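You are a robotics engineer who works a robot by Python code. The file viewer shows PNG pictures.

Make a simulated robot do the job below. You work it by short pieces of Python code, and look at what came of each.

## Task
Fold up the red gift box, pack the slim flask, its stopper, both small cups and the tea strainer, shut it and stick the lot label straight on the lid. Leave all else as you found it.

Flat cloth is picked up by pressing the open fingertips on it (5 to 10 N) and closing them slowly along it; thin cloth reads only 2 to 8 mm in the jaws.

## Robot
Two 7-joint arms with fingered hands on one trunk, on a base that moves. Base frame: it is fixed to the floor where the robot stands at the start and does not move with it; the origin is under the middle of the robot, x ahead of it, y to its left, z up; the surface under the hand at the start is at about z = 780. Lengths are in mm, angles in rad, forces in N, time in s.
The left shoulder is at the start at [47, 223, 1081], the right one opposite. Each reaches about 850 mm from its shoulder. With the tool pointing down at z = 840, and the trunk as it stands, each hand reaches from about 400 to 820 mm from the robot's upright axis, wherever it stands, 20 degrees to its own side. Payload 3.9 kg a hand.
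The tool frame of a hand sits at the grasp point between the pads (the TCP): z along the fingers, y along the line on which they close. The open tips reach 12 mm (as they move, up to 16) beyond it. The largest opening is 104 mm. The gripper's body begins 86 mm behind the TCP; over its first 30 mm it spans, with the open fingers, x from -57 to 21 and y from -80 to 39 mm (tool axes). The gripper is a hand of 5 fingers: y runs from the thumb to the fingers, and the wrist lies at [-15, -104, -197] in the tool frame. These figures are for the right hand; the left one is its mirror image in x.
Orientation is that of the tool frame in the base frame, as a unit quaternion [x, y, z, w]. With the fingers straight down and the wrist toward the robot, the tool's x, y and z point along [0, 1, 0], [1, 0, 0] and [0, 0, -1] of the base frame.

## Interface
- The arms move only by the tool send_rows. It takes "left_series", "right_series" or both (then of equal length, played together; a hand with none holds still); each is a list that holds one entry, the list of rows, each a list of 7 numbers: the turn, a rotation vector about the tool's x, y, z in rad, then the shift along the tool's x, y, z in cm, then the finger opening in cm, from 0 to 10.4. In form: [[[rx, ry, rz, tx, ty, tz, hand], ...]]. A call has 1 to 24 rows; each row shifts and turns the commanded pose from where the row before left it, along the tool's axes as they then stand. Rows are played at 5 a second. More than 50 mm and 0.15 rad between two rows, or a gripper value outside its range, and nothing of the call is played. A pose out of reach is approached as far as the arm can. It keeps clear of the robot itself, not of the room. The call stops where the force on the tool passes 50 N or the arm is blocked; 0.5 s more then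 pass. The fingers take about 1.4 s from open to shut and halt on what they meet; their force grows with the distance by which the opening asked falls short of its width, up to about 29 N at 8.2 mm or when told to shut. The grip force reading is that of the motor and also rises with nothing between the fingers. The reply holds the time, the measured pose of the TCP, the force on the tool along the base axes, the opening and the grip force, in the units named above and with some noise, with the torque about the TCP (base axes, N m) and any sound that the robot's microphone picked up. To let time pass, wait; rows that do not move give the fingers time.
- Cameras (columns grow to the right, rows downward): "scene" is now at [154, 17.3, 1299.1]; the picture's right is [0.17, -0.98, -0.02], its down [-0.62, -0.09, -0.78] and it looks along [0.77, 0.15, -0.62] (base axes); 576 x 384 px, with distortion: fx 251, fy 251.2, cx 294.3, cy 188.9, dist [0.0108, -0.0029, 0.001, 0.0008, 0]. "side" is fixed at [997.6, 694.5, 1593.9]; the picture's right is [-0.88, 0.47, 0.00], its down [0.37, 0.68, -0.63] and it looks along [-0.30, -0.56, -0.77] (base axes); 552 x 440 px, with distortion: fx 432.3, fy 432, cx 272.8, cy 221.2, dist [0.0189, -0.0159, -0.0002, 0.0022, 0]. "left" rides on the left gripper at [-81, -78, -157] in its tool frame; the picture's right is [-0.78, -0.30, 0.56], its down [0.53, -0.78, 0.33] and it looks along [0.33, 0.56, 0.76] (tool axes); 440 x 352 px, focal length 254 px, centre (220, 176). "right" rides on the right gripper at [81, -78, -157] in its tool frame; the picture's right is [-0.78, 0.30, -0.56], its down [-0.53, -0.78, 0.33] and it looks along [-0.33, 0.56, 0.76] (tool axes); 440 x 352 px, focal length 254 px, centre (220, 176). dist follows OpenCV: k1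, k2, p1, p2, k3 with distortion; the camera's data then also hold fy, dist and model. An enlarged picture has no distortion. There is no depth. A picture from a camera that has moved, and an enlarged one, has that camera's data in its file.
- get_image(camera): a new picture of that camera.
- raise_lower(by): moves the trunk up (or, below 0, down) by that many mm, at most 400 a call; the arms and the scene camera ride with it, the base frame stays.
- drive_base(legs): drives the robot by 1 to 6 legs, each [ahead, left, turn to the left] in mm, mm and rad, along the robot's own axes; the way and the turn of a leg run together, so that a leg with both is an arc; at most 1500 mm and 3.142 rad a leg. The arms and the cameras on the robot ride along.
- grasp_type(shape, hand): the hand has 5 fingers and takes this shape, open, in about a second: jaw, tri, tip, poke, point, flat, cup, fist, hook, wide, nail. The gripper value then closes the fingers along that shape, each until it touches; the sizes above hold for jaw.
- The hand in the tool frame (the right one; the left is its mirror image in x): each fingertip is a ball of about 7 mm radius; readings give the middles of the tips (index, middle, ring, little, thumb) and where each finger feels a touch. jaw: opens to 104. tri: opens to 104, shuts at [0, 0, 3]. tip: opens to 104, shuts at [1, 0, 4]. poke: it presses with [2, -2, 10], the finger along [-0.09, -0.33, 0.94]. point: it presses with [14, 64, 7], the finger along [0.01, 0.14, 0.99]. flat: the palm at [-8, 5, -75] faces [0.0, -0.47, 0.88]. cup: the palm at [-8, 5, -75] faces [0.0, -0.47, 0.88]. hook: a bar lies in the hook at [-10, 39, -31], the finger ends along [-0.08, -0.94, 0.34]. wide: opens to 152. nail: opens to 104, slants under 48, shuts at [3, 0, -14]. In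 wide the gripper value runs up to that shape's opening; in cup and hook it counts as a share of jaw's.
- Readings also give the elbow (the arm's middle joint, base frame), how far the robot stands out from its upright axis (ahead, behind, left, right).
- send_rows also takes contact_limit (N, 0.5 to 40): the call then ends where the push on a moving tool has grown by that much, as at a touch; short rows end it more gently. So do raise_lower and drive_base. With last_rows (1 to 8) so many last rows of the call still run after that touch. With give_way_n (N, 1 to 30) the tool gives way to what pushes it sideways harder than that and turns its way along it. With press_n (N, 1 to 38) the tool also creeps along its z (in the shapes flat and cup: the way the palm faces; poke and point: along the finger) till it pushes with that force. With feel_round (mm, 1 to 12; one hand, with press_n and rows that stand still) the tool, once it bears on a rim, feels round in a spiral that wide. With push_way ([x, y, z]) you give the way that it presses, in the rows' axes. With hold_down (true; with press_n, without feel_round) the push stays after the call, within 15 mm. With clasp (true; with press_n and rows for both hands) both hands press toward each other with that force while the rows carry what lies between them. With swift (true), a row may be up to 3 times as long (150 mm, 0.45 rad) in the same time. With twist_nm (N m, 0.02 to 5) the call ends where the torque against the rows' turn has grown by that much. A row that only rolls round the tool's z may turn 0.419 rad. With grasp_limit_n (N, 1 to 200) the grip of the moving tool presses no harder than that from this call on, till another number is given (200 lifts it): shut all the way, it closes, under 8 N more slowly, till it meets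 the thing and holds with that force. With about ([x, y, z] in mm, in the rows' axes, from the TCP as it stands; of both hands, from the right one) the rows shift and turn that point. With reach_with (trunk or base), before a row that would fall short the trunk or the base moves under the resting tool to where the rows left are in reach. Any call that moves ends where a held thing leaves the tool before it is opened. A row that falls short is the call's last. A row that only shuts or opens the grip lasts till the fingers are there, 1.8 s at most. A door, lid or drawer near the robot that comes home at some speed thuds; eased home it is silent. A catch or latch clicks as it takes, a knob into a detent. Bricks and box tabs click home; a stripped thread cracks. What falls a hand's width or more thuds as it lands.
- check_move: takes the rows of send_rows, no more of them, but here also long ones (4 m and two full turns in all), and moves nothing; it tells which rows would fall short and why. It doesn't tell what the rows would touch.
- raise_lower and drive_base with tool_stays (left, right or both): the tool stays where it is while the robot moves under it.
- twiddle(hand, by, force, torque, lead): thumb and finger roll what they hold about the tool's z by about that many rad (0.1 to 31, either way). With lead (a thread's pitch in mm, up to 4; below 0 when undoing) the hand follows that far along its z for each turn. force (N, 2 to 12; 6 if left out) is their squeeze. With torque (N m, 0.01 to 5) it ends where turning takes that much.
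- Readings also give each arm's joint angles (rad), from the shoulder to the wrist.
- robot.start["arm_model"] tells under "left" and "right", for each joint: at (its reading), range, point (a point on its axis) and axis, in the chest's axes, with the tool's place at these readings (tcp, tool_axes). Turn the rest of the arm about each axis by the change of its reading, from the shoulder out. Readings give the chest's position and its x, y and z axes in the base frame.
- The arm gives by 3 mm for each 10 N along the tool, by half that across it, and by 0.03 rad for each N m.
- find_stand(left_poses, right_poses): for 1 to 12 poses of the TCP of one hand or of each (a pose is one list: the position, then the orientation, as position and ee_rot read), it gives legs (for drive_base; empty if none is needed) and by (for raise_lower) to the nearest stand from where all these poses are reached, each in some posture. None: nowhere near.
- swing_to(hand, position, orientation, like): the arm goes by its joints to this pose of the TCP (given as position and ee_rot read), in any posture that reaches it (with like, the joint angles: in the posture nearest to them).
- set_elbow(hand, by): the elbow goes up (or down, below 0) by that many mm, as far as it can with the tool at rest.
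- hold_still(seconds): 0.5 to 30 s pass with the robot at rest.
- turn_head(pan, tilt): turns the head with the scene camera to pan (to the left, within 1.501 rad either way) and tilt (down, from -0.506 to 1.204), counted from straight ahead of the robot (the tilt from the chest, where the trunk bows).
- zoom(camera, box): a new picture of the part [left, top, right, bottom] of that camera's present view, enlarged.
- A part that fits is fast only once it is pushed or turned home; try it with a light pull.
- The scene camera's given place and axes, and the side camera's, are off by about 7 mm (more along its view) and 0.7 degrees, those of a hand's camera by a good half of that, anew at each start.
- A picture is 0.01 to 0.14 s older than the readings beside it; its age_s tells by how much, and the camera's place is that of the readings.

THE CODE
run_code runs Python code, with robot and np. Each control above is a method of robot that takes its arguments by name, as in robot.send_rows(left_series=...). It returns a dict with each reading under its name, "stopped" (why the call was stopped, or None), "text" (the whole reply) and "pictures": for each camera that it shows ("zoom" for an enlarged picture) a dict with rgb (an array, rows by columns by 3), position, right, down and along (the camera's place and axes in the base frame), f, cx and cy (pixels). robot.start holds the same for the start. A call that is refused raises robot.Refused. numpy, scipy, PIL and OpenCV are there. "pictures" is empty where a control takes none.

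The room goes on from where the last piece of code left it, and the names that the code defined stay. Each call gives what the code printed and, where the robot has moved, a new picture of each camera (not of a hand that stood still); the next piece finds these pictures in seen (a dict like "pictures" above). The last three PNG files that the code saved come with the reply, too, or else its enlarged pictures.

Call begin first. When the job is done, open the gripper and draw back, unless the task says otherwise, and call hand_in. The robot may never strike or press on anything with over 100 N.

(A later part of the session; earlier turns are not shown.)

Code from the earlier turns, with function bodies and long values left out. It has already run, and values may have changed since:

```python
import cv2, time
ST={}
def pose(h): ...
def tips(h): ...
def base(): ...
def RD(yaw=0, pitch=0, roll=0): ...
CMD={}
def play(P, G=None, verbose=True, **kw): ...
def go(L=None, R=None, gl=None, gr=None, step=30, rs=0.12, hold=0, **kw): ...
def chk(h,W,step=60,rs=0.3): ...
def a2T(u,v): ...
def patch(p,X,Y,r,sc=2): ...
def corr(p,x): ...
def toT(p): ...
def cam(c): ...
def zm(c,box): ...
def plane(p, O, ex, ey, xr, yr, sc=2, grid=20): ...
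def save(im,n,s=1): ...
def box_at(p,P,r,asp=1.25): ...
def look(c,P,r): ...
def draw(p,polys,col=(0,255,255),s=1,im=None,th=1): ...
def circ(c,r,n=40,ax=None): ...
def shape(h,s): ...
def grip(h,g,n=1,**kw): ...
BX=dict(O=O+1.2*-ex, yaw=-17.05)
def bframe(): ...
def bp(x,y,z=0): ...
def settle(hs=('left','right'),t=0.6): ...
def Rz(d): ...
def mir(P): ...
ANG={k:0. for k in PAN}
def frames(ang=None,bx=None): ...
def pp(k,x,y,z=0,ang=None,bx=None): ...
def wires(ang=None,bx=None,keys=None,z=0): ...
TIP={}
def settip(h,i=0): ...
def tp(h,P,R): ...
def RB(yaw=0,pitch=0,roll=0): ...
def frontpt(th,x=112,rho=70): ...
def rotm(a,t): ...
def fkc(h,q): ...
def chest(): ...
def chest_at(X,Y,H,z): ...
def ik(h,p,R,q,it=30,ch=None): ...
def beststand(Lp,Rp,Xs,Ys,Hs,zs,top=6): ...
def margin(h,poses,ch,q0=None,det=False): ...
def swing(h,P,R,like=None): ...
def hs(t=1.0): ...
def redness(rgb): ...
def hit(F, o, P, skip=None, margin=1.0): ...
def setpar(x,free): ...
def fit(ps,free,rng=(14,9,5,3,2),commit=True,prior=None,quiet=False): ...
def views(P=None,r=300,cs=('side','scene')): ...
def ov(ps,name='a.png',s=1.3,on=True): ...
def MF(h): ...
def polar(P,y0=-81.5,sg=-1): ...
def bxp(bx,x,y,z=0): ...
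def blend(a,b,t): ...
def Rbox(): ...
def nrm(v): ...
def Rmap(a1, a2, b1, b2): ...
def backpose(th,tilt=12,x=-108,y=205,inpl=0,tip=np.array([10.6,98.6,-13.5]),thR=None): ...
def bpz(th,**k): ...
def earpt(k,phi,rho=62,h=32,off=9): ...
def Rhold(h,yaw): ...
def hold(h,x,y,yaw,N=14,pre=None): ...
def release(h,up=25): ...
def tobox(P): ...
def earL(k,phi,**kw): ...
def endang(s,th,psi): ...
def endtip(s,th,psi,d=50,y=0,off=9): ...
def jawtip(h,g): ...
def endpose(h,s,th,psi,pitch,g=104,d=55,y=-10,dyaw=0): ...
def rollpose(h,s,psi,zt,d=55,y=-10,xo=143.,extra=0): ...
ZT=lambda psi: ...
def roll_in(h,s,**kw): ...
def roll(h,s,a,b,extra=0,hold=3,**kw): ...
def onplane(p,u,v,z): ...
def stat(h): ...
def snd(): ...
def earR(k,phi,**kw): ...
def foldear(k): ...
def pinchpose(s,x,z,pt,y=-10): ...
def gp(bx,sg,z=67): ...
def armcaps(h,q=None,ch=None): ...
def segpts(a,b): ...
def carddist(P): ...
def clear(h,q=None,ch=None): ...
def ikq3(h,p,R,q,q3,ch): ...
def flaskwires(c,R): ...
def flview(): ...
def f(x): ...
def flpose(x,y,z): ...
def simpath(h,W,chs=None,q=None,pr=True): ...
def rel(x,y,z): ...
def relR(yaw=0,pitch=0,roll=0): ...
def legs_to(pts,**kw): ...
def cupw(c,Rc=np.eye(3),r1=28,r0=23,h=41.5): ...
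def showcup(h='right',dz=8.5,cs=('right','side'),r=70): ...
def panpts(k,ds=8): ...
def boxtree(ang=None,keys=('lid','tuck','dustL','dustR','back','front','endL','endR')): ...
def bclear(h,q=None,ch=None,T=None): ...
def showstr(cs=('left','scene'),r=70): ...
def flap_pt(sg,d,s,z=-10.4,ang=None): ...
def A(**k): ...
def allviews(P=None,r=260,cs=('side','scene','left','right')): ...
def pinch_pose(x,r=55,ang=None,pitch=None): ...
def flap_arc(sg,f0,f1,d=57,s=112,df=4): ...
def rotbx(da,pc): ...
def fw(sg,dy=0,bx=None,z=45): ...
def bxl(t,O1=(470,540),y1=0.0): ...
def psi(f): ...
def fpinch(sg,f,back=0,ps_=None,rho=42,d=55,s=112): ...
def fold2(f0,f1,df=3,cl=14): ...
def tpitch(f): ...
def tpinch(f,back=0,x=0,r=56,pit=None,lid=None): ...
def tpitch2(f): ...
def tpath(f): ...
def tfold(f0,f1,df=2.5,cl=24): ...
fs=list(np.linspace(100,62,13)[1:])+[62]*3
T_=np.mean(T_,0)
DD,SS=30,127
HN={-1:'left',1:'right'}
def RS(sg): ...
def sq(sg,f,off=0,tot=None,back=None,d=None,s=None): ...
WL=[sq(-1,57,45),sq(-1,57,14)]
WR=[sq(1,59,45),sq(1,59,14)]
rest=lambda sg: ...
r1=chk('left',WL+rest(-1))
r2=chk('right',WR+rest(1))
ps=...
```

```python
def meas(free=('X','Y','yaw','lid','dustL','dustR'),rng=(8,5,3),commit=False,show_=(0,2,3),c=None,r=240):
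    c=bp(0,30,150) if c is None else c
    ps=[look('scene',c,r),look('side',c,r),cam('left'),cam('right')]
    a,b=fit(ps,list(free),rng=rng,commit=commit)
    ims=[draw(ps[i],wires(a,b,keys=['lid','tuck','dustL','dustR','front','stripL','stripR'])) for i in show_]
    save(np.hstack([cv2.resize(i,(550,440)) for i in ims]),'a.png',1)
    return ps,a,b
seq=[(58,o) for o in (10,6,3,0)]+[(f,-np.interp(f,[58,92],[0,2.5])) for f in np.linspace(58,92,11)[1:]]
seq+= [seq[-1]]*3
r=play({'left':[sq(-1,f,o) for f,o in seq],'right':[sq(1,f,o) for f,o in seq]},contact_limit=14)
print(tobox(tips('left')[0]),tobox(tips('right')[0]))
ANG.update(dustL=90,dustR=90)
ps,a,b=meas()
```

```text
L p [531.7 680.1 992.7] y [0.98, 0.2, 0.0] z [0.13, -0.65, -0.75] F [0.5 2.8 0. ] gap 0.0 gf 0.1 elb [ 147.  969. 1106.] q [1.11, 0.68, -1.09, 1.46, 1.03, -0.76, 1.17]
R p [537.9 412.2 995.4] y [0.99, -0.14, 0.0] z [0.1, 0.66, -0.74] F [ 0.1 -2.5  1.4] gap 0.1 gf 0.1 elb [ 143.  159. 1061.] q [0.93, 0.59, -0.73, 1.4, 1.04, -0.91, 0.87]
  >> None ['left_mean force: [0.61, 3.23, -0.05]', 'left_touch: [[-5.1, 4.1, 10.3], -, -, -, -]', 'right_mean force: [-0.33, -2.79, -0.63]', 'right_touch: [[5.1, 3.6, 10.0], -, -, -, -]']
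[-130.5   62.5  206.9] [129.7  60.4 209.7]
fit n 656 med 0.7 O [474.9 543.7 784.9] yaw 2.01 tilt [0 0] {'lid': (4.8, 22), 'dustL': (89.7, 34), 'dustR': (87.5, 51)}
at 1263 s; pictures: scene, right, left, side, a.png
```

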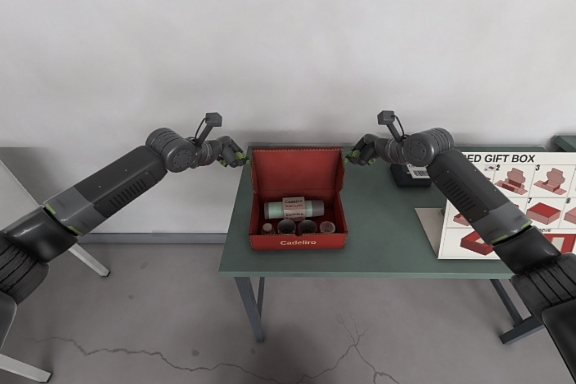

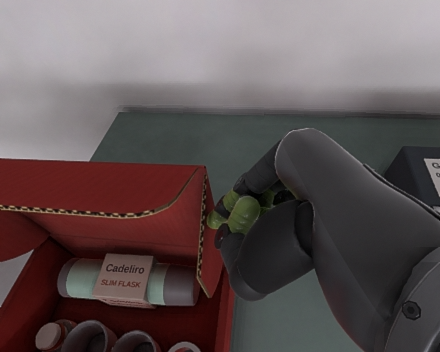

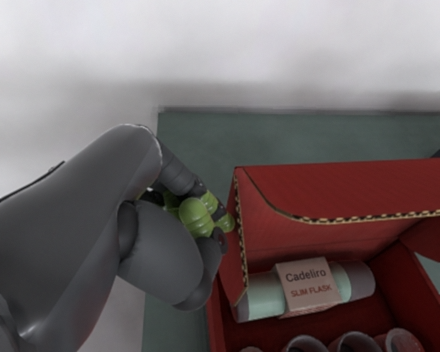

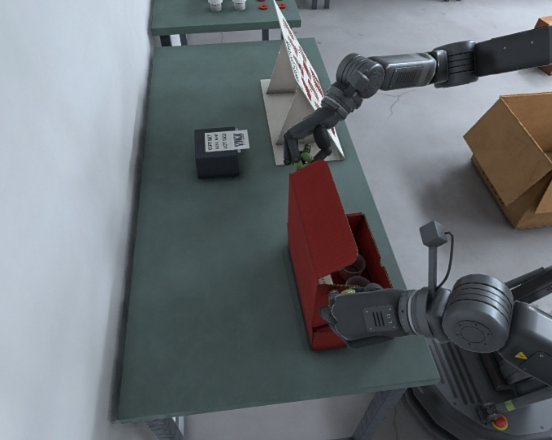

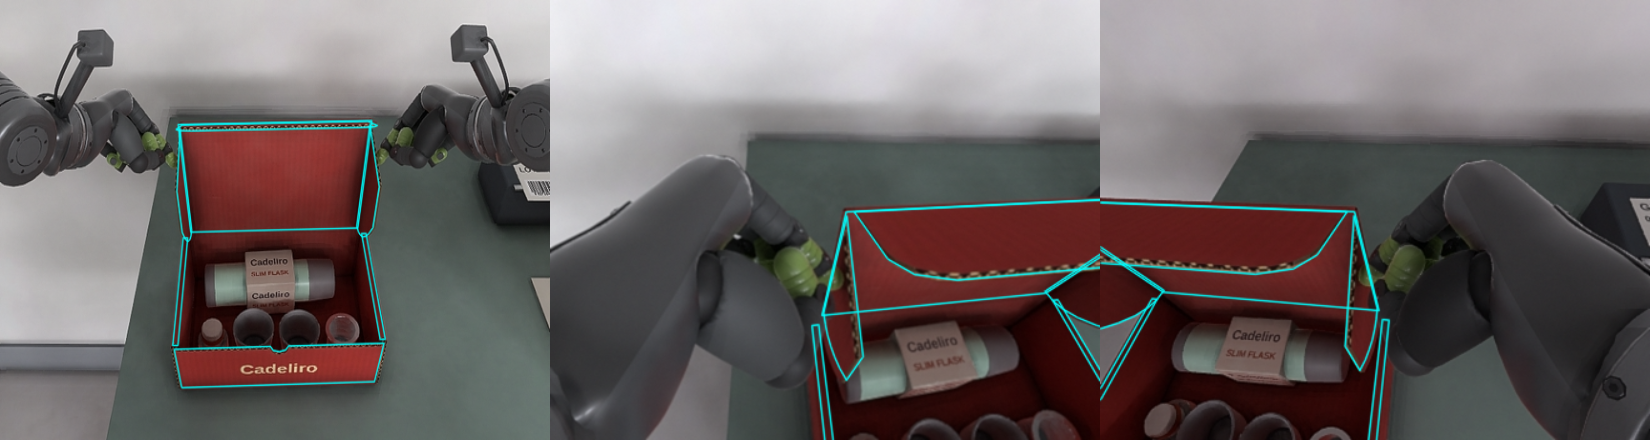

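```python
TOT0=ANG['back']+ANG['lid']; BK0=ANG['back']
def bk(t): return np.interp(t,[TOT0,TOT0+28],[BK0,89.5])
def lidmove(t0,t1,off=-5.5,dt=2.0,cl=12,hold=3):
    ts=list(np.linspace(t0,t1,max(1,int(abs(t1-t0)/dt+.5))+1)[1:])+[t1]*hold
    return play({HN[sg]:[sq(sg,92,off,tot=t,back=bk(t)) for t in ts] for sg in (-1,1)},contact_limit=cl)
r=play({HN[sg]:[sq(sg,92,o) for o in (-3.5,-4.5,-5.5,-5.5,-5.5,-5.5)] for sg in (-1,1)},contact_limit=10)
r=lidmove(TOT0,108)
ANG0=dict(ANG)
def setlid(t,back): ANG.update(back=back,lid=t-back)
setlid(108,bk(108)); ANG.update(dustL=94,dustR=94)
ps,a,b=meas(free=('X','Y','yaw','back','lid','dustL','dustR'),show_=(1,2,3))
```

```text
L p [532.4 676.1 991.3] y [0.98, 0.2, 0.0] z [0.13, -0.65, -0.75] F [ 0.   5.4 -0.1] gap 0.0 gf 0.0 elb [ 149.  966. 1106.] q [1.11, 0.67, -1.09, 1.45, 1.02, -0.76, 1.18]
R p [539.  413.6 993.9] y [0.99, -0.14, 0.0] z [0.1, 0.67, -0.74] F [ 0.  -3.1  1.5] gap 0.1 gf 0.0 elb [ 144.  162. 1059.] q [0.93, 0.58, -0.73, 1.4, 1.03, -0.91, 0.88]
  >> None ['left_mean force: [1.55, 3.49, -0.31]', 'left_touch: [[-5.3, 4.6, 10.2], -, -, -, -]', 'right_mean force: [-1.02, -2.99, 1.19]', 'right_touch: [[4.9, 3.8, 11.4], -, -, -, -]']
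L p [486.7 674.1 976.8] y [0.98, 0.2, 0.0] z [0.13, -0.65, -0.75] F [-0.6  0.8  0.1] gap 0.0 gf 0.0 elb [ 123.  988. 1092.] q [1.01, 0.76, -1.07, 1.65, 0.89, -0.78, 1.32]
R p [491.1 415.8 977.9] y [0.99, -0.14, 0.01] z [0.1, 0.67, -0.74] F [-0.4 -0.8  1.5] gap 0.1 gf 0.0 elb [ 114.  135. 1042.] q [0.81, 0.67, -0.71, 1.6, 0.96, -0.9, 1.0]
  >> None ['left_mean force: [0.58, 0.64, 0.55]', 'left_touch: [[-6.2, 2.6, 9.1], -, -, -, -]', 'right_mean force: [-0.02, -0.97, 0.14]', 'right_touch: [[4.9, 3.0, 10.0], -, -, -, -]']
fit n 448 med 1.22 O [475.  543.6 784.9] yaw 1.94 tilt [0 0] {'back': (86.4, 5), 'lid': (24.1, 2), 'dustL': (94.5, 3), 'dustR': (99.5, 3)}
at 1268 s; pictures: scene, right, left, side, a.png
```

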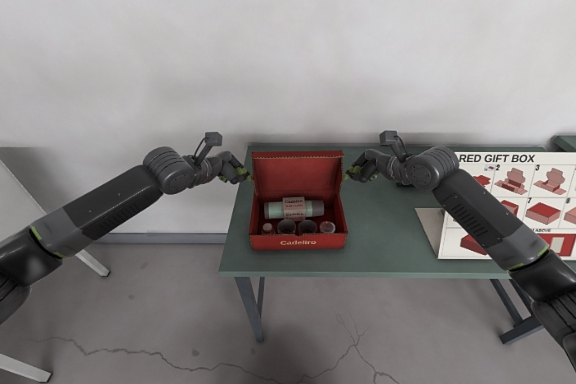

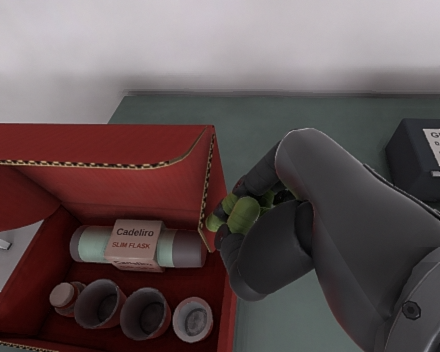

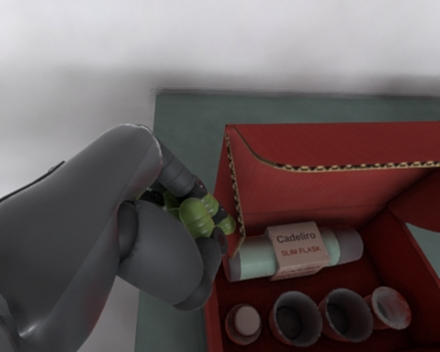

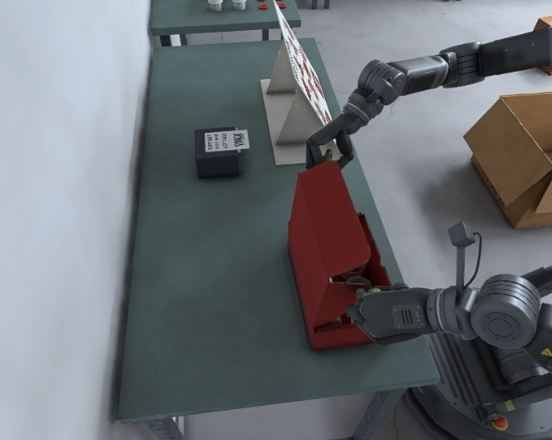

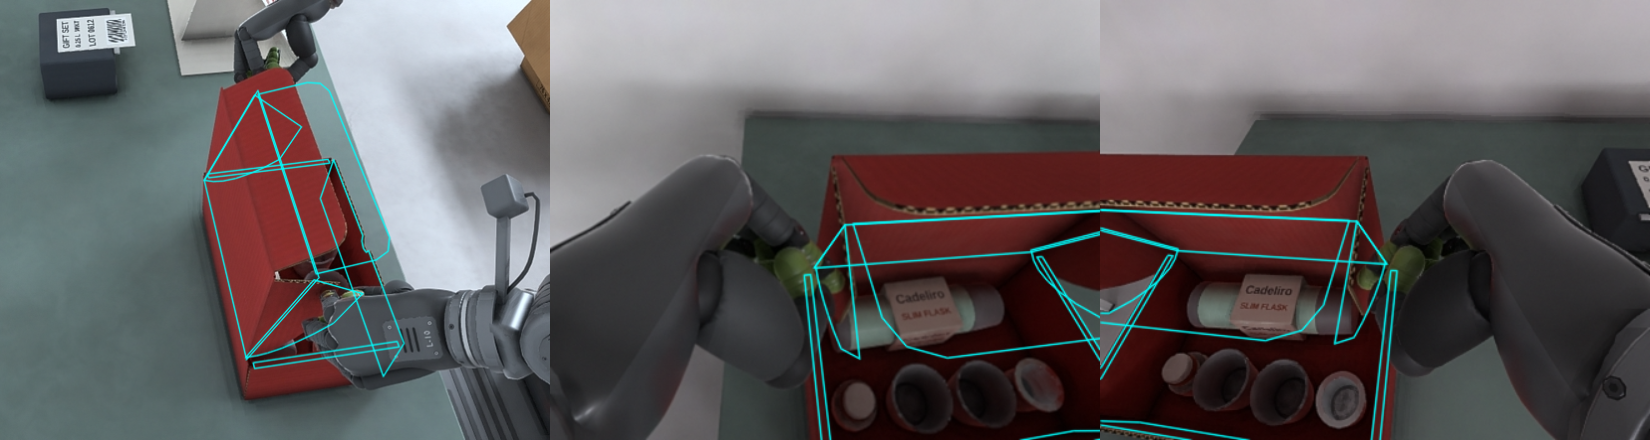

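```python
settle()
ex=bp(1,0,0)-bp(0,0,0); ey=bp(0,1,0)-bp(0,0,0)
pL,pR=CMD['left'][0],CMD['right'][0]
r=go(L=[(pL-ex*20+ey*8,None),(pL-ex*60+ey*15+[0,0,10],None)],R=[(pR+ex*20+ey*8,None),(pR+ex*60+ey*15+[0,0,10],None)],step=6)
r=go(L=[(pL-ex*85+ey*10+[0,0,60],None)],R=[(pR+ex*75-ey*10+[0,0,70],None)],step=20); print(clear('right'))
shape('left','tip'); shape('right','tip')
r=play({h:[CMD[h]]*6 for h in ('left','right')},{'left':34,'right':34}); print(clear('right'))
T_=[]
for i in range(4):
    settle(t=0.5); T_.append([ST['left_fingertips'],ST['right_fingertips']])
FT=dict(zip(('left','right'),np.mean(T_,0))); print(FT)
ANG.update(back=85,lid=4,dustL=62,dustR=62)
ps,a,b=meas(free=('X','Y','yaw','lid','tuck','dustL','dustR'),rng=(10,7,5,3),commit=True,show_=(1,2,3))
```

```text
L p [500.2 734.  985.9] y [0.98, 0.2, 0.0] z [0.13, -0.65, -0.75] F [0.4 0.7 0. ] gap 0.0 gf 0.0 elb [ 113. 1009. 1108.] q [1.05, 0.85, -1.08, 1.57, 1.12, -0.71, 1.12]
R p [509.  354.1 986.8] y [0.99, -0.14, 0.0] z [0.1, 0.67, -0.74] F [0.1 0.4 0.2] gap 0.1 gf 0.1 elb [ 109.  118. 1059.] q [0.83, 0.73, -0.66, 1.48, 1.15, -0.89, 0.79]
L p [ 492.   761.4 1037.7] y [0.98, 0.2, 0.0] z [0.13, -0.65, -0.75] F [-0.3 -0.6  0.4] gap 0.0 gf 0.0 elb [  98. 1026. 1132.] q [1.11, 0.93, -1.03, 1.61, 1.23, -0.8, 1.06]
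R p [ 483.9  340.6 1045.8] y [0.99, -0.14, 0.01] z [0.1, 0.67, -0.74] F [-0.1  0.6 -0.2] gap 0.1 gf 0.0 elb [  96.   94. 1085.] q [0.88, 0.84, -0.63, 1.63, 1.2, -0.99, 0.88]
{'upper': 323, 'fore': 170, 'wrist': 147, 'hand': 95, 'cam': 209}
L p [ 492.3  761.2 1037.4] y [0.98, 0.2, 0.0] z [0.13, -0.65, -0.75] F [-0.1  0.1  0.5] gap 33.3 gf 0.0 elb [  99. 1026. 1136.] q [1.11, 0.93, -1.03, 1.61, 1.23, -0.8, 1.06]
R p [ 483.9  340.7 1045.5] y [0.99, -0.14, 0.01] z [0.1, 0.67, -0.74] F [-1.3 -0.1  0.4] gap 34.3 gf 0.1 elb [  96.   94. 1085.] q [0.88, 0.84, -0.64, 1.63, 1.2, -0.99, 0.88]
  >> None ['left_mean force: [0.07, 0.08, -0.01]', 'right_mean force: [-0.13, 0.12, 0.02]']
{'upper': 323, 'fore': 170, 'wrist': 146, 'hand': 95, 'cam': 209}
{'left': array([[  0.7,  24. ,   3.9],
       [  9.1,  -3.7, -46.8],
       [ 24.7,  -7.3, -55.4],
       [ 36.5,  -8.1, -61.8],
       [ -0.1, -24.4,   3.3]]), 'right': array([[  0.1,  25.2,   4.6],
       [ -8.9,  -3.8, -46.7],
       [-24.5,  -7.8, -56.4],
       [-36.2,  -7.8, -61.9],
       [  0.4, -25.4,   2.7]])}
fit n 754 med 0.77 O [474.7 544.2 784.9] yaw 1.92 tilt [0 0] {'lid': (6.9, 11), 'tuck': (56.9, 82), 'dustL': (72.1, 39), 'dustR': (69.3, 41)}
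at 1279 s; pictures: scene, right, left, side, a.png
```

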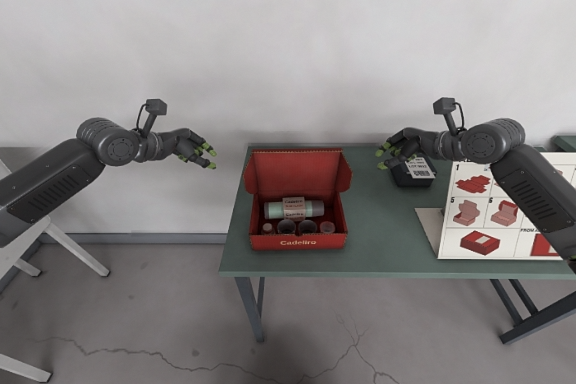

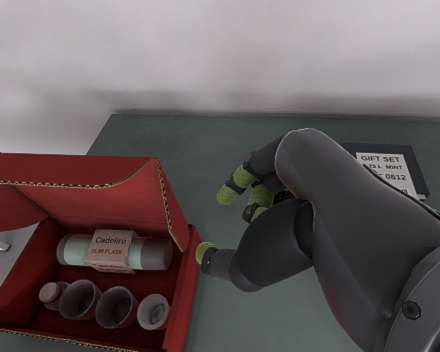

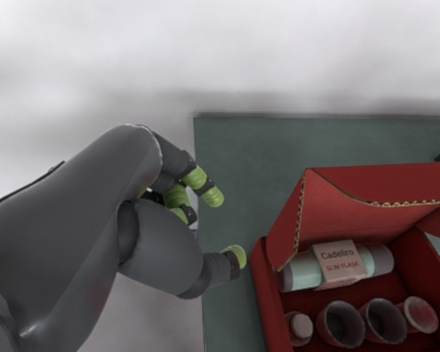

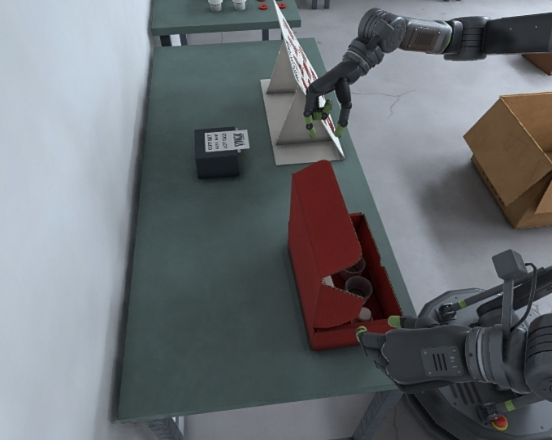

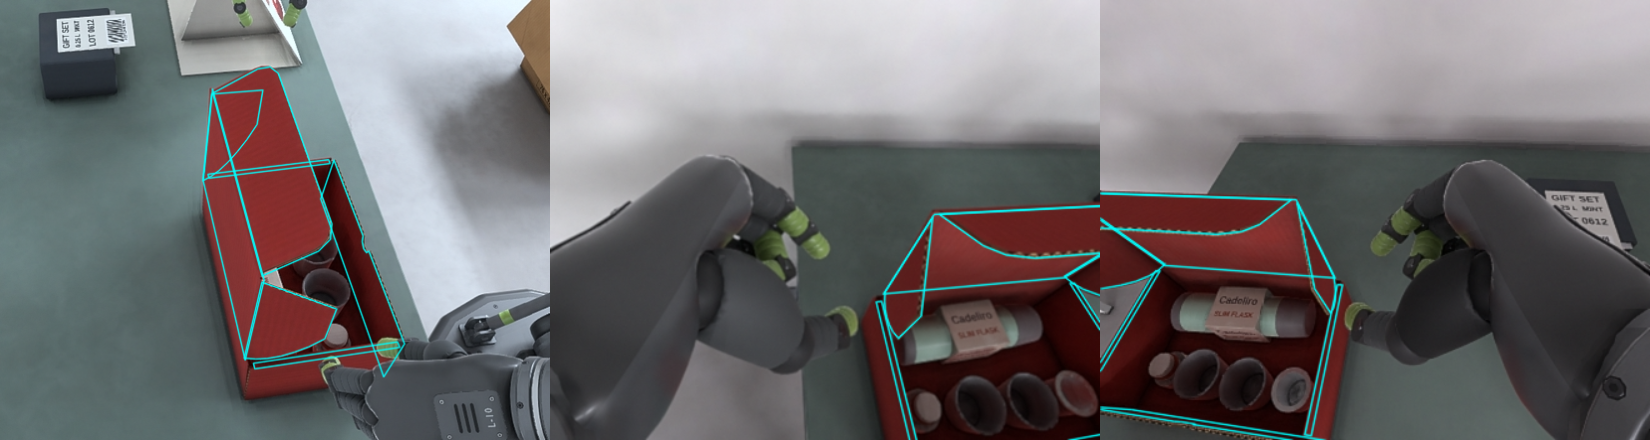

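```python
TOT0=ANG['back']+ANG['lid']; BK0=ANG['back']
def bk(t): return np.interp(t,[TOT0,TOT0+25],[BK0,89.5])
def lidframe(t,back):
    R,o=frames(A(back=back,lid=t-back))['lid']; return R,o+R@np.array([0,163,-1.5])   # columns: x, s, inward normal
def two(sg,t,ut=5.0,gam=21,s=128,vf=8.4,rho=46,back=None):
    h=HN[sg]; Rl,o=lidframe(t,bk(t) if back is None else back); Ru,_=lidframe(90,90)
    R=Rl@Ru.T@RB(sg*gam,0,sg*rho)
    ft=FT[h]; dv=Rl.T@(R@(ft[0]-ft[4]))       # thumb->index in lid axes
    th=np.array([sg*(123+ut),s,-vf-dv[2]])
    return (o+Rl@th-R@ft[4],R)
def lidco(P,t,back=None):
    Rl,o=lidframe(t,bk(t) if back is None else back); return Rl.T@(P-o)
for sg in (-1,1):
    P,R=two(sg,TOT0); print([lidco(P+R@f,TOT0).round(1) for f in FT[HN[sg]]])
pre=lambda sg:[two(sg,TOT0,42,-5,140,16),two(sg,TOT0,34,4,130,14)]
rest=lambda sg:[two(sg,TOT0,18,14,130,12),two(sg,TOT0,5,21,130),two(sg,110,s=125),two(sg,130,s=119),two(sg,150,s=114)]
r1=chk('left',pre(-1)+rest(-1)); r2=chk('right',pre(1)+rest(1))
q,o=simpath('right',pre(1)+rest(1)); q,o=simpath('left',pre(-1)+rest(-1))
```

```text
[array([-110.8,  127. ,   -8.4]), array([-160.2,  156.2,    2.3]), array([-177.4,  150.9,   -0.4]), array([-189.6,  146.9,   -4.3]), array([-128. ,  128. ,   36.8])]
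[array([108.8, 126.5,  -8.4]), array([159.5, 155.6,   3.2]), array([177.5, 151.1,   0.6]), array([188.8, 146.5,  -3.8]), array([128. , 128. ,  38.4])]
left every row is in reach
left fingertips at the last pose, as now bent (base frame): [[667.0, 441.0, 928.0], [655.0, 498.0, 933.0], [667.0, 512.0, 933.0], [675.0, 522.0, 935.0], [651.0, 466.0, 889.0]]
right every row is in reach
right fingertips at the last pose, as now bent (base frame): [[594.0, 235.0, 931.0], [548.0, 197.0, 935.0], [548.0, 179.0, 936.0], [549.0, 166.0, 937.0], [565.0, 225.0, 891.0]]
[ 555.  377. 1006.] err 0.0 mj 0.99 elb [ 150.  158. 1070.] {'upper': 271, 'fore': 91, 'wrist': 60, 'hand': 81, 'cam': 148}
[553. 389. 996.] err 0.0 mj 0.92 elb [ 165.  178. 1075.] {'upper': 261, 'fore': 71, 'wrist': 39, 'hand': 71, 'cam': 136}
[552. 410. 996.] err 0.0 mj 0.79 elb [ 189.  207. 1091.] {'upper': 252, 'fore': 67, 'wrist': 34, 'hand': 69, 'cam': 136}
[549. 426. 996.] err 0.0 mj 0.61 elb [ 205.  232. 1108.] {'upper': 252, 'fore': 72, 'wrist': 40, 'hand': 74, 'cam': 145}
[506. 424. 979.] err 0.0 mj 0.92 elb [ 137.  177. 1034.] {'upper': 252, 'fore': 70, 'wrist': 39, 'hand': 72, 'cam': 142}
[473. 423. 948.] err 0.0 mj 0.89 elb [ 71. 182. 972.] {'upper': 274, 'fore': 91, 'wrist': 61, 'hand': 93, 'cam': 159}
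[454. 422. 911.] err 0.0 mj 0.64 elb [ 27. 251. 922.] {'upper': 300, 'fore': 93, 'wrist': 73, 'hand': 95, 'cam': 164}
[ 545.  716. 1006.] err 0.0 mj 1.11 elb [ 142.  976. 1108.] {'upper': 810, 'fore': 668, 'wrist': 642, 'hand': 591, 'cam': 605}
[544. 704. 996.] err 0.0 mj 1.03 elb [ 154.  955. 1098.] {'upper': 800, 'fore': 670, 'wrist': 643, 'hand': 580, 'cam': 603}
[544. 684. 996.] err 0.0 mj 0.89 elb [ 174.  917. 1089.] {'upper': 770, 'fore': 662, 'wrist': 639, 'hand': 559, 'cam': 594}
[542. 668. 996.] err 0.0 mj 0.8 elb [ 190.  890. 1096.] {'upper': 742, 'fore': 653, 'wrist': 631, 'hand': 541, 'cam': 585}
[499. 667. 980.] err 0.0 mj 0.97 elb [ 126.  940. 1038.] {'upper': 765, 'fore': 652, 'wrist': 631, 'hand': 538, 'cam': 585}
[465. 665. 949.] err 0.0 mj 0.98 elb [ 62. 946. 986.] {'upper': 797, 'fore': 655, 'wrist': 635, 'hand': 537, 'cam': 590}
[446. 665. 912.] err 0.0 mj 0.65 elb [  7. 854. 916.] {'upper': 742, 'fore': 654, 'wrist': 642, 'hand': 536, 'cam': 589}
at 1279 s; pictures: scene, side
```

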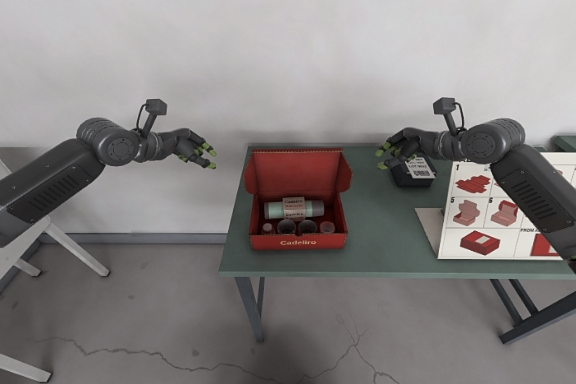

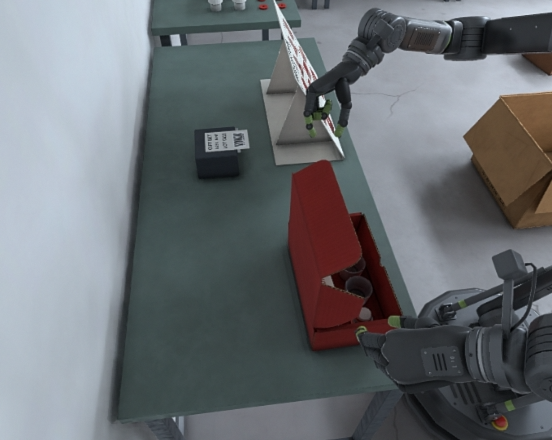

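```python
two.__defaults__=(5.0,21,128,8.4,39,None)
r=go(L=pre(-1)[:1],R=pre(1)[:1],step=15,hold=1); settle(); print(clear('right'))
r=go(L=pre(-1)[1:],R=pre(1)[1:],step=6,rs=0.05,hold=2,contact_limit=3); print(clear('right'))
for h in ('left','right'): print([lidco(t,TOT0).round(1) for t in tips(h)[[0,4]]])
ps,a,b=meas(free=('X','Y','yaw','lid','dustL','dustR'),rng=(5,3),show_=(0,2,3))
```

```text
L p [ 544.6  715.2 1007.6] y [0.99, 0.12, 0.03] z [0.1, -0.62, -0.78] F [-0.1 -0.8 -0.4] gap 33.3 gf 0.1 elb [ 153.  973. 1120.] q [1.15, 0.7, -1.07, 1.35, 1.24, -0.77, 0.87]
R p [ 557.3  378.1 1008.2] y [1.0, -0.06, 0.03] z [0.06, 0.63, -0.78] F [-0.3  0.5  0.1] gap 34.3 gf 0.0 elb [ 155.  159. 1079.] q [1.01, 0.59, -0.72, 1.24, 1.2, -0.95, 0.59]
{'upper': 269, 'fore': 114, 'wrist': 85, 'hand': 99, 'cam': 172}
L p [545.8 704.4 995.7] y [1.0, -0.04, 0.04] z [0.01, -0.63, -0.78] F [ 0.9 -0.6 -0.6] gap 33.3 gf 0.2 elb [ 160.  955. 1113.] q [1.14, 0.64, -1.03, 1.22, 1.45, -0.79, 0.53]
R p [551.4 387.9 996.6] y [0.99, 0.1, 0.03] z [-0.04, 0.63, -0.78] F [-0.5 -0.2  0.7] gap 34.3 gf 0.0 elb [ 166.  175. 1081.] q [1.03, 0.54, -0.7, 1.11, 1.36, -0.99, 0.31]
  >> None ['left_mean force: [-0.03, -0.11, -0.22]', 'right_mean force: [0.4, -0.21, -0.04]']
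{'upper': 263, 'fore': 95, 'wrist': 63, 'hand': 91, 'cam': 158}
[array([-154.2,  128.1,  -16. ]), array([-157.2,  128.9,   32.3])]
[array([154. , 129. , -12.1]), array([158.6, 130.6,  38.3])]
fit n 673 med 0.82 O [474.6 544.  784.9] yaw 1.84 tilt [0 0] {'lid': (6.7, 9), 'dustL': (71.9, 45), 'dustR': (69.6, 46)}
at 1283 s; pictures: scene, right, left, side, a.png
```

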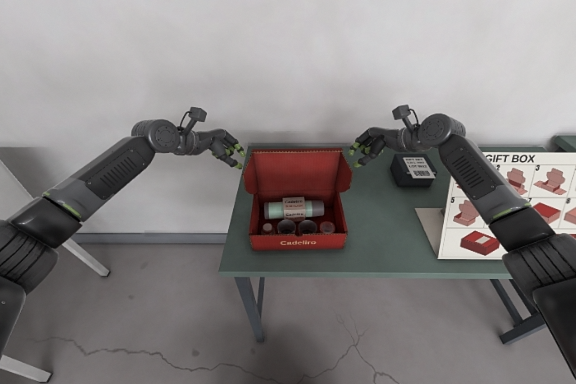

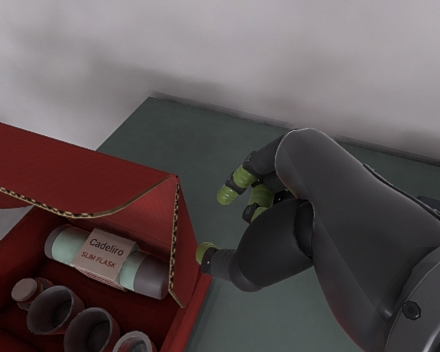

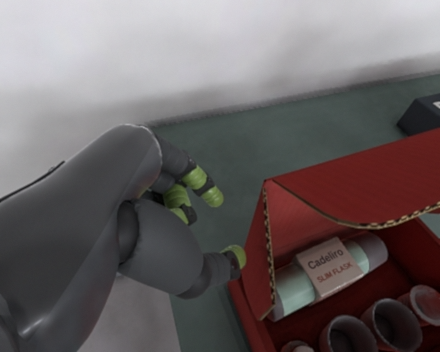

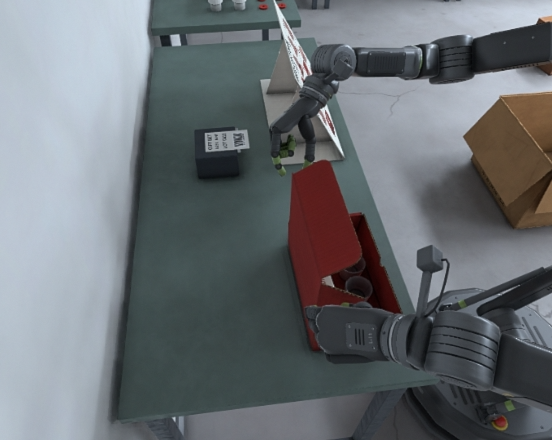

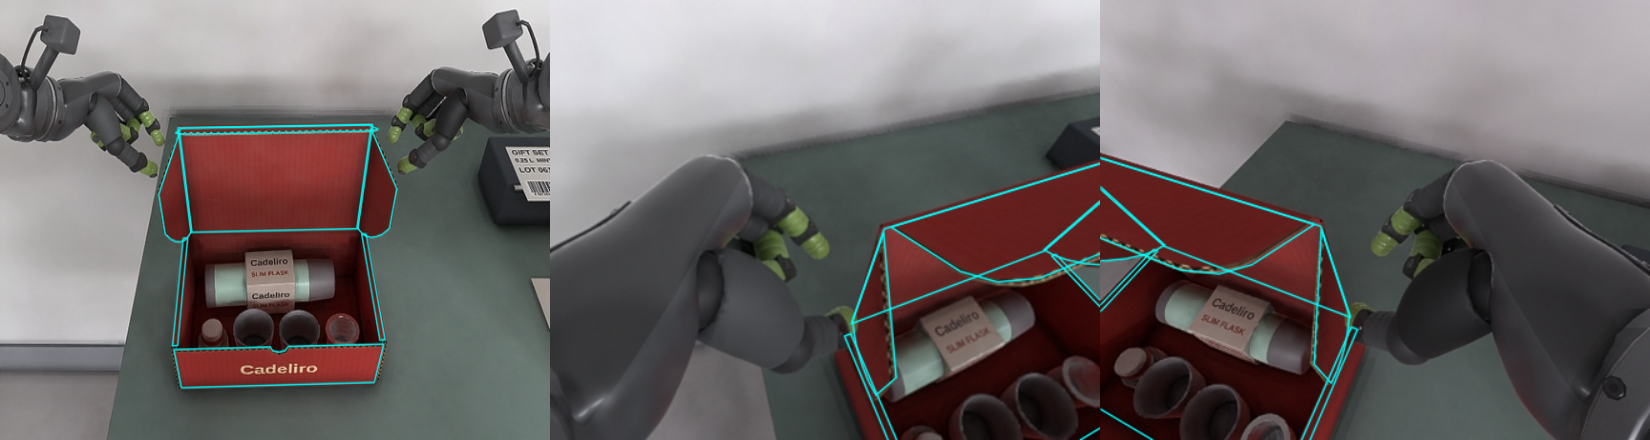

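```python
settle()
W=lambda sg:[two(sg,TOT0,18,14,130,13.5),two(sg,TOT0,6.5,21,130,12.5)]
r=go(L=W(-1),R=W(1),step=3.5,rs=0.04,hold=3,contact_limit=9); print(clear('right'))
for h in ('left','right'): print([lidco(t,TOT0).round(1) for t in tips(h)[[0,4]]])
ANG.update(dustL=91,dustR=91)
ps,a,b=meas(free=('X','Y','yaw','lid','dustL','dustR'),rng=(6,4,3),show_=(1,2,3))
```

```text
L p [545.1 669.2 996.5] y [0.94, -0.33, 0.03] z [-0.18, -0.59, -0.79] F [-0.3  0.8 -1.2] gap 32.6 gf 0.1 elb [ 192.  908. 1119.] q [1.2, 0.46, -0.96, 0.92, 1.68, -1.0, 0.04]
R p [554.1 424.  995. ] y [0.92, 0.39, 0.03] z [-0.23, 0.58, -0.78] F [ 0.2 -2.3  0.3] gap 34.2 gf 0.1 elb [ 205.  227. 1109.] q [1.17, 0.35, -0.67, 0.74, 1.52, -1.18, -0.14]
  >> None ['left_mean force: [0.88, 1.56, -0.1]', 'left_touch: [-, -, -, -, [-4.1, -22.6, 7.6]]', 'right_mean force: [-0.7, -1.76, -0.88]', 'right_touch: [-, -, -, -, [4.1, -24.3, 8.0]]']
{'upper': 252, 'fore': 94, 'wrist': 62, 'hand': 97, 'cam': 166}
[array([-112.3,  128.8,  -12.1]), array([-129.3,  129.8,   33.2])]
[array([110.8, 127.2, -13.5]), array([130. , 129. ,  33.3])]
fit n 812 med 0.8 O [474.5 544.1 784.9] yaw 1.85 tilt [0 0] {'lid': (5.6, 21), 'dustL': (92.4, 36), 'dustR': (90.4, 62)}
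at 1287 s; pictures: scene, right, left, side, a.png
```

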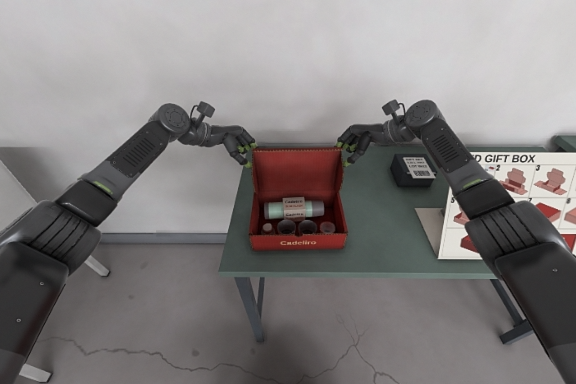

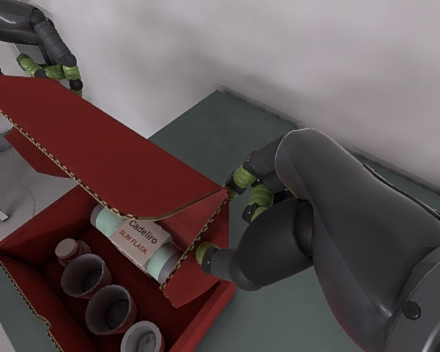

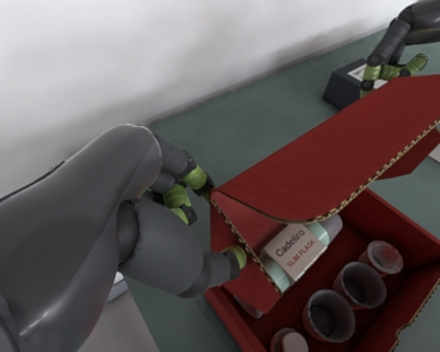

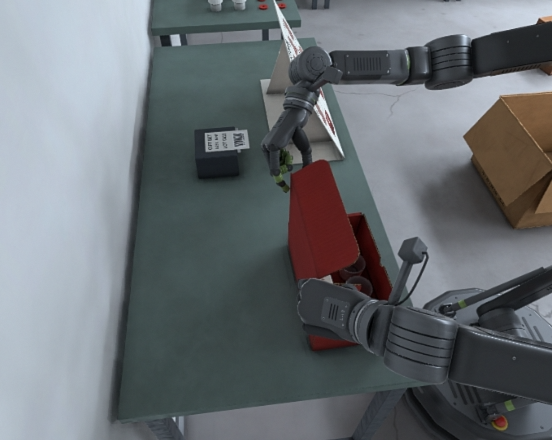

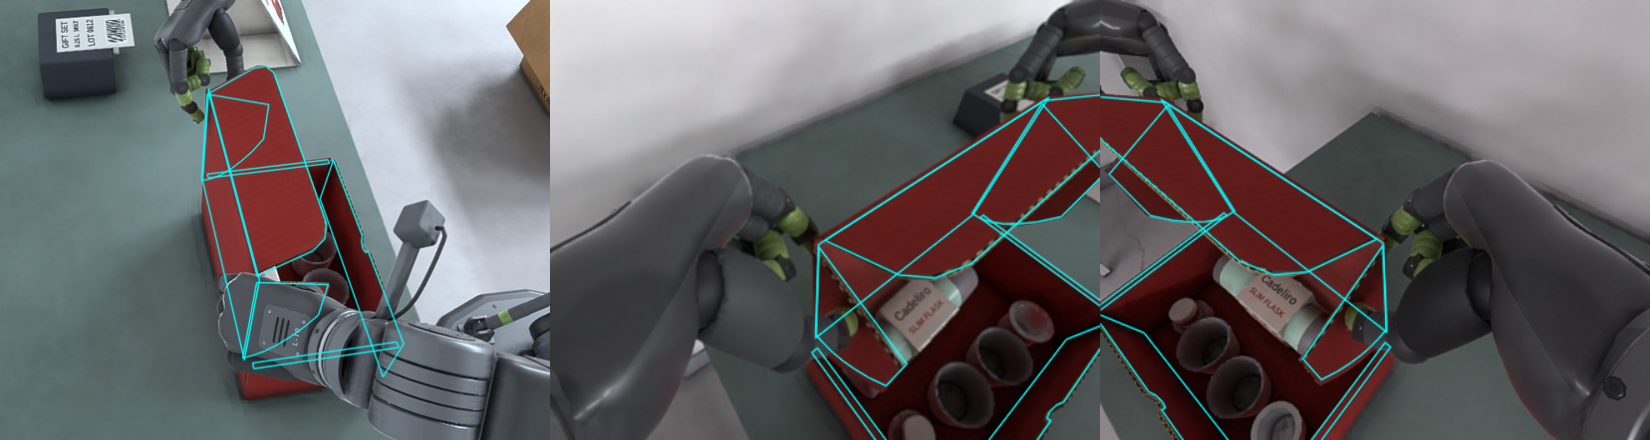

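```python
def sof(t): return np.interp(t,[TOT0,150],[130,115])
def close2(t0,t1,ut=5.3,dt=1.5,cl=10,hold=3):
    ts=list(np.linspace(t0,t1,max(1,int(abs(t1-t0)/dt+.5))+1)[1:])+[t1]*hold
    r=play({HN[sg]:[two(sg,t,ut,21,sof(t),8.4) for t in ts] for sg in (-1,1)},contact_limit=cl)
    print(clear('right')); snd()
    setlid(t1,bk(t1))
    for h in ('left','right'): print([lidco(t,t1).round(1) for t in tips(h)[[0,4]]])
    return r
r=close2(TOT0-1.5,112)
ps,a,b=meas(free=('X','Y','yaw','back','lid','tuck','dustL','dustR'),rng=(8,5,3),show_=(1,2,3))
```

```text
L p [493.8 667.7 978.6] y [0.88, -0.33, 0.34] z [0.1, -0.58, -0.81] F [0.3 3.1 1.7] gap 25.0 gf 0.7 elb [ 122.  978. 1077.] q [0.96, 0.71, -0.97, 1.46, 1.52, -0.6, 0.09]
R p [503.6 422.1 975.3] y [0.85, 0.39, 0.34] z [0.05, 0.59, -0.81] F [ 0.6 -1.8  0.8] gap 35.7 gf 0.0 elb [ 126.  160. 1038.] q [0.82, 0.58, -0.62, 1.34, 1.48, -0.86, -0.14]
  >> None ['left_mean force: [1.33, 1.48, 1.49]', 'left_touch: [[-2.1, 13.4, 5.5], -, -, -, [-2.7, -15.7, 6.9]]', 'right_mean force: [-0.34, -1.07, 0.83]', 'right_touch: [[1.1, 19.7, 5.1], -, -, -, [3.6, -24.9, 9.4]]']
{'upper': 275, 'fore': 110, 'wrist': 78, 'hand': 112, 'cam': 178}
[array([-113.4,  124.6,   -4. ]), array([-128.4,  125.4,   30.7])]
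[array([112. , 121.5,  -8.4]), array([132.3, 121.4,  37.3])]
fit n 850 med 0.72 O [470.3 543.8 784.9] yaw 3.51 tilt [0 0] {'back': (90.5, 47), 'lid': (18.9, 17), 'tuck': (59.6, 162), 'dustL': (92.7, 25), 'dustR': (88.9, 49)}
at 1291 s; pictures: scene, right, left, side, a.png
```

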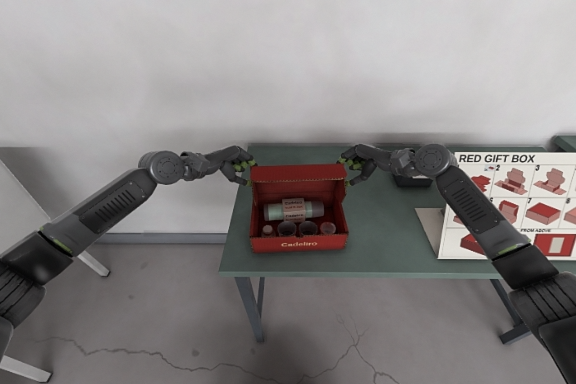

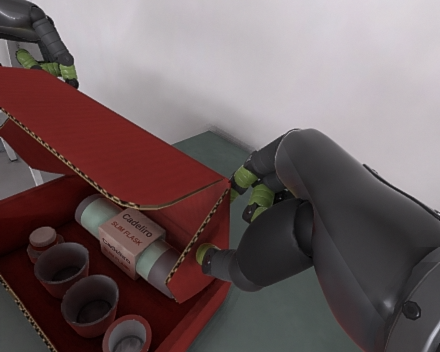

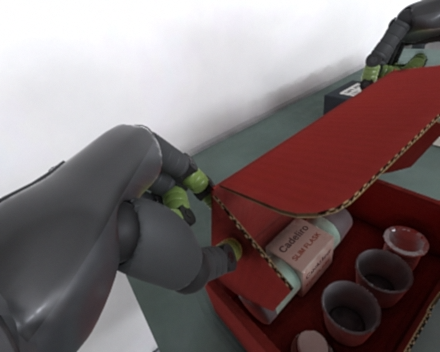

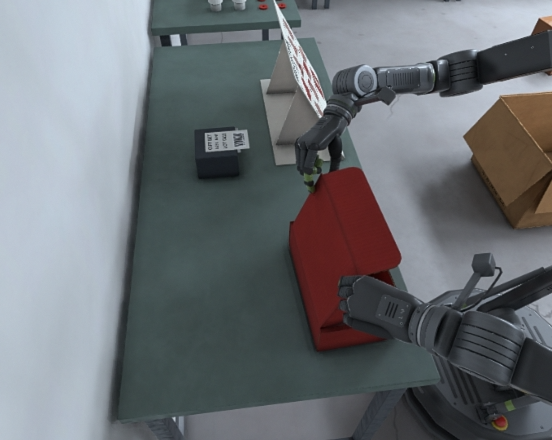

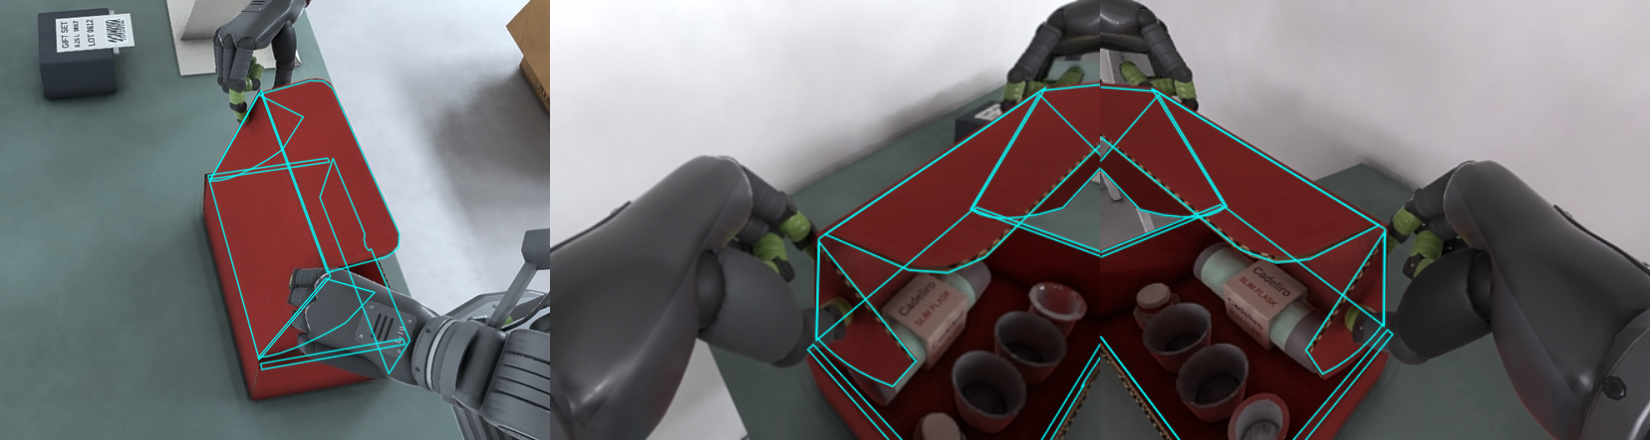

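```python
BX.update(b); ANG.update(a); ANG['back']=90.0; ANG['lid']=a['back']+a['lid']-90
def bk(t): return 90.0
def readFT(n=3):
    T_=[]
    for i in range(n):
        settle(t=0.5); T_.append([ST['left_fingertips'],ST['right_fingertips']])
    FT.update(zip(('left','right'),np.mean(T_,0)))
    print('gaps',ST['left_finger_gap'],ST['right_finger_gap'],MF('left'),MF('right'))
readFT()
t=ANG['back']+ANG['lid']; print(t)
for h in ('left','right'): print([lidco(pose(h)[0]+pose(h)[1]@f,t).round(1) for f in FT[h][[0,4]]])
r=go(L=[two(-1,t,5.0,22,sof(t),8.0)],R=[two(1,t,5.0,21,sof(t),8.0)],step=2,hold=3,contact_limit=8)
for h in ('left','right'): print([lidco(t_,t).round(1) for t_ in tips(h)[[0,4]]])
ps,a,b=meas(free=('X','Y','yaw','lid','tuck','dustL','dustR'),rng=(5,3),show_=(1,2,3))
```

```text
gaps 26.0 34.3 [0.5, 2.2, 0.7] [0.6, -0.9, 0.5]
109.41677095915756
[array([-111.8,  121.3,   -7.4]), array([-128.6,  120.7,   28.2])]
[array([112.1, 121.6,  -4.9]), array([128.8, 121.2,  40.6])]
L p [494.1 666.1 981.5] y [0.89, -0.32, 0.32] z [0.08, -0.58, -0.81] F [ 0.8  1.2 -0.4] gap 35.6 gf 0.0 elb [ 125.  978. 1081.] q [0.98, 0.71, -0.98, 1.46, 1.48, -0.62, 0.16]
R p [504.4 423.9 980.3] y [0.86, 0.41, 0.32] z [0.02, 0.6, -0.8] F [ 1.3 -2.2  0.7] gap 28.8 gf 2.2 elb [ 134.  166. 1042.] q [0.85, 0.56, -0.62, 1.31, 1.51, -0.9, -0.15]
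  >> None ['left_mean force: [1.18, 1.19, 0.13]', 'left_touch: [-, -, -, -, [-4.1, -24.2, 7.2]]', 'right_mean force: [0.25, -2.05, -0.01]', 'right_touch: [[1.7, 14.3, 4.8], -, -, -, [3.6, -17.9, 8.0]]']
[array([-109.1,  124. ,  -12.1]), array([-128.6,  123.8,   32.7])]
[array([111.7, 124.1,  -3.1]), array([128.4, 124. ,  31.8])]
fit n 835 med 0.66 O [464.  542.1 784.9] yaw 3.06 tilt [0 0] {'lid': (17.3, 13), 'tuck': (58.9, 165), 'dustL': (91.9, 31), 'dustR': (95.3, 45)}
at 1294 s; pictures: scene, right, left, side, a.png
```

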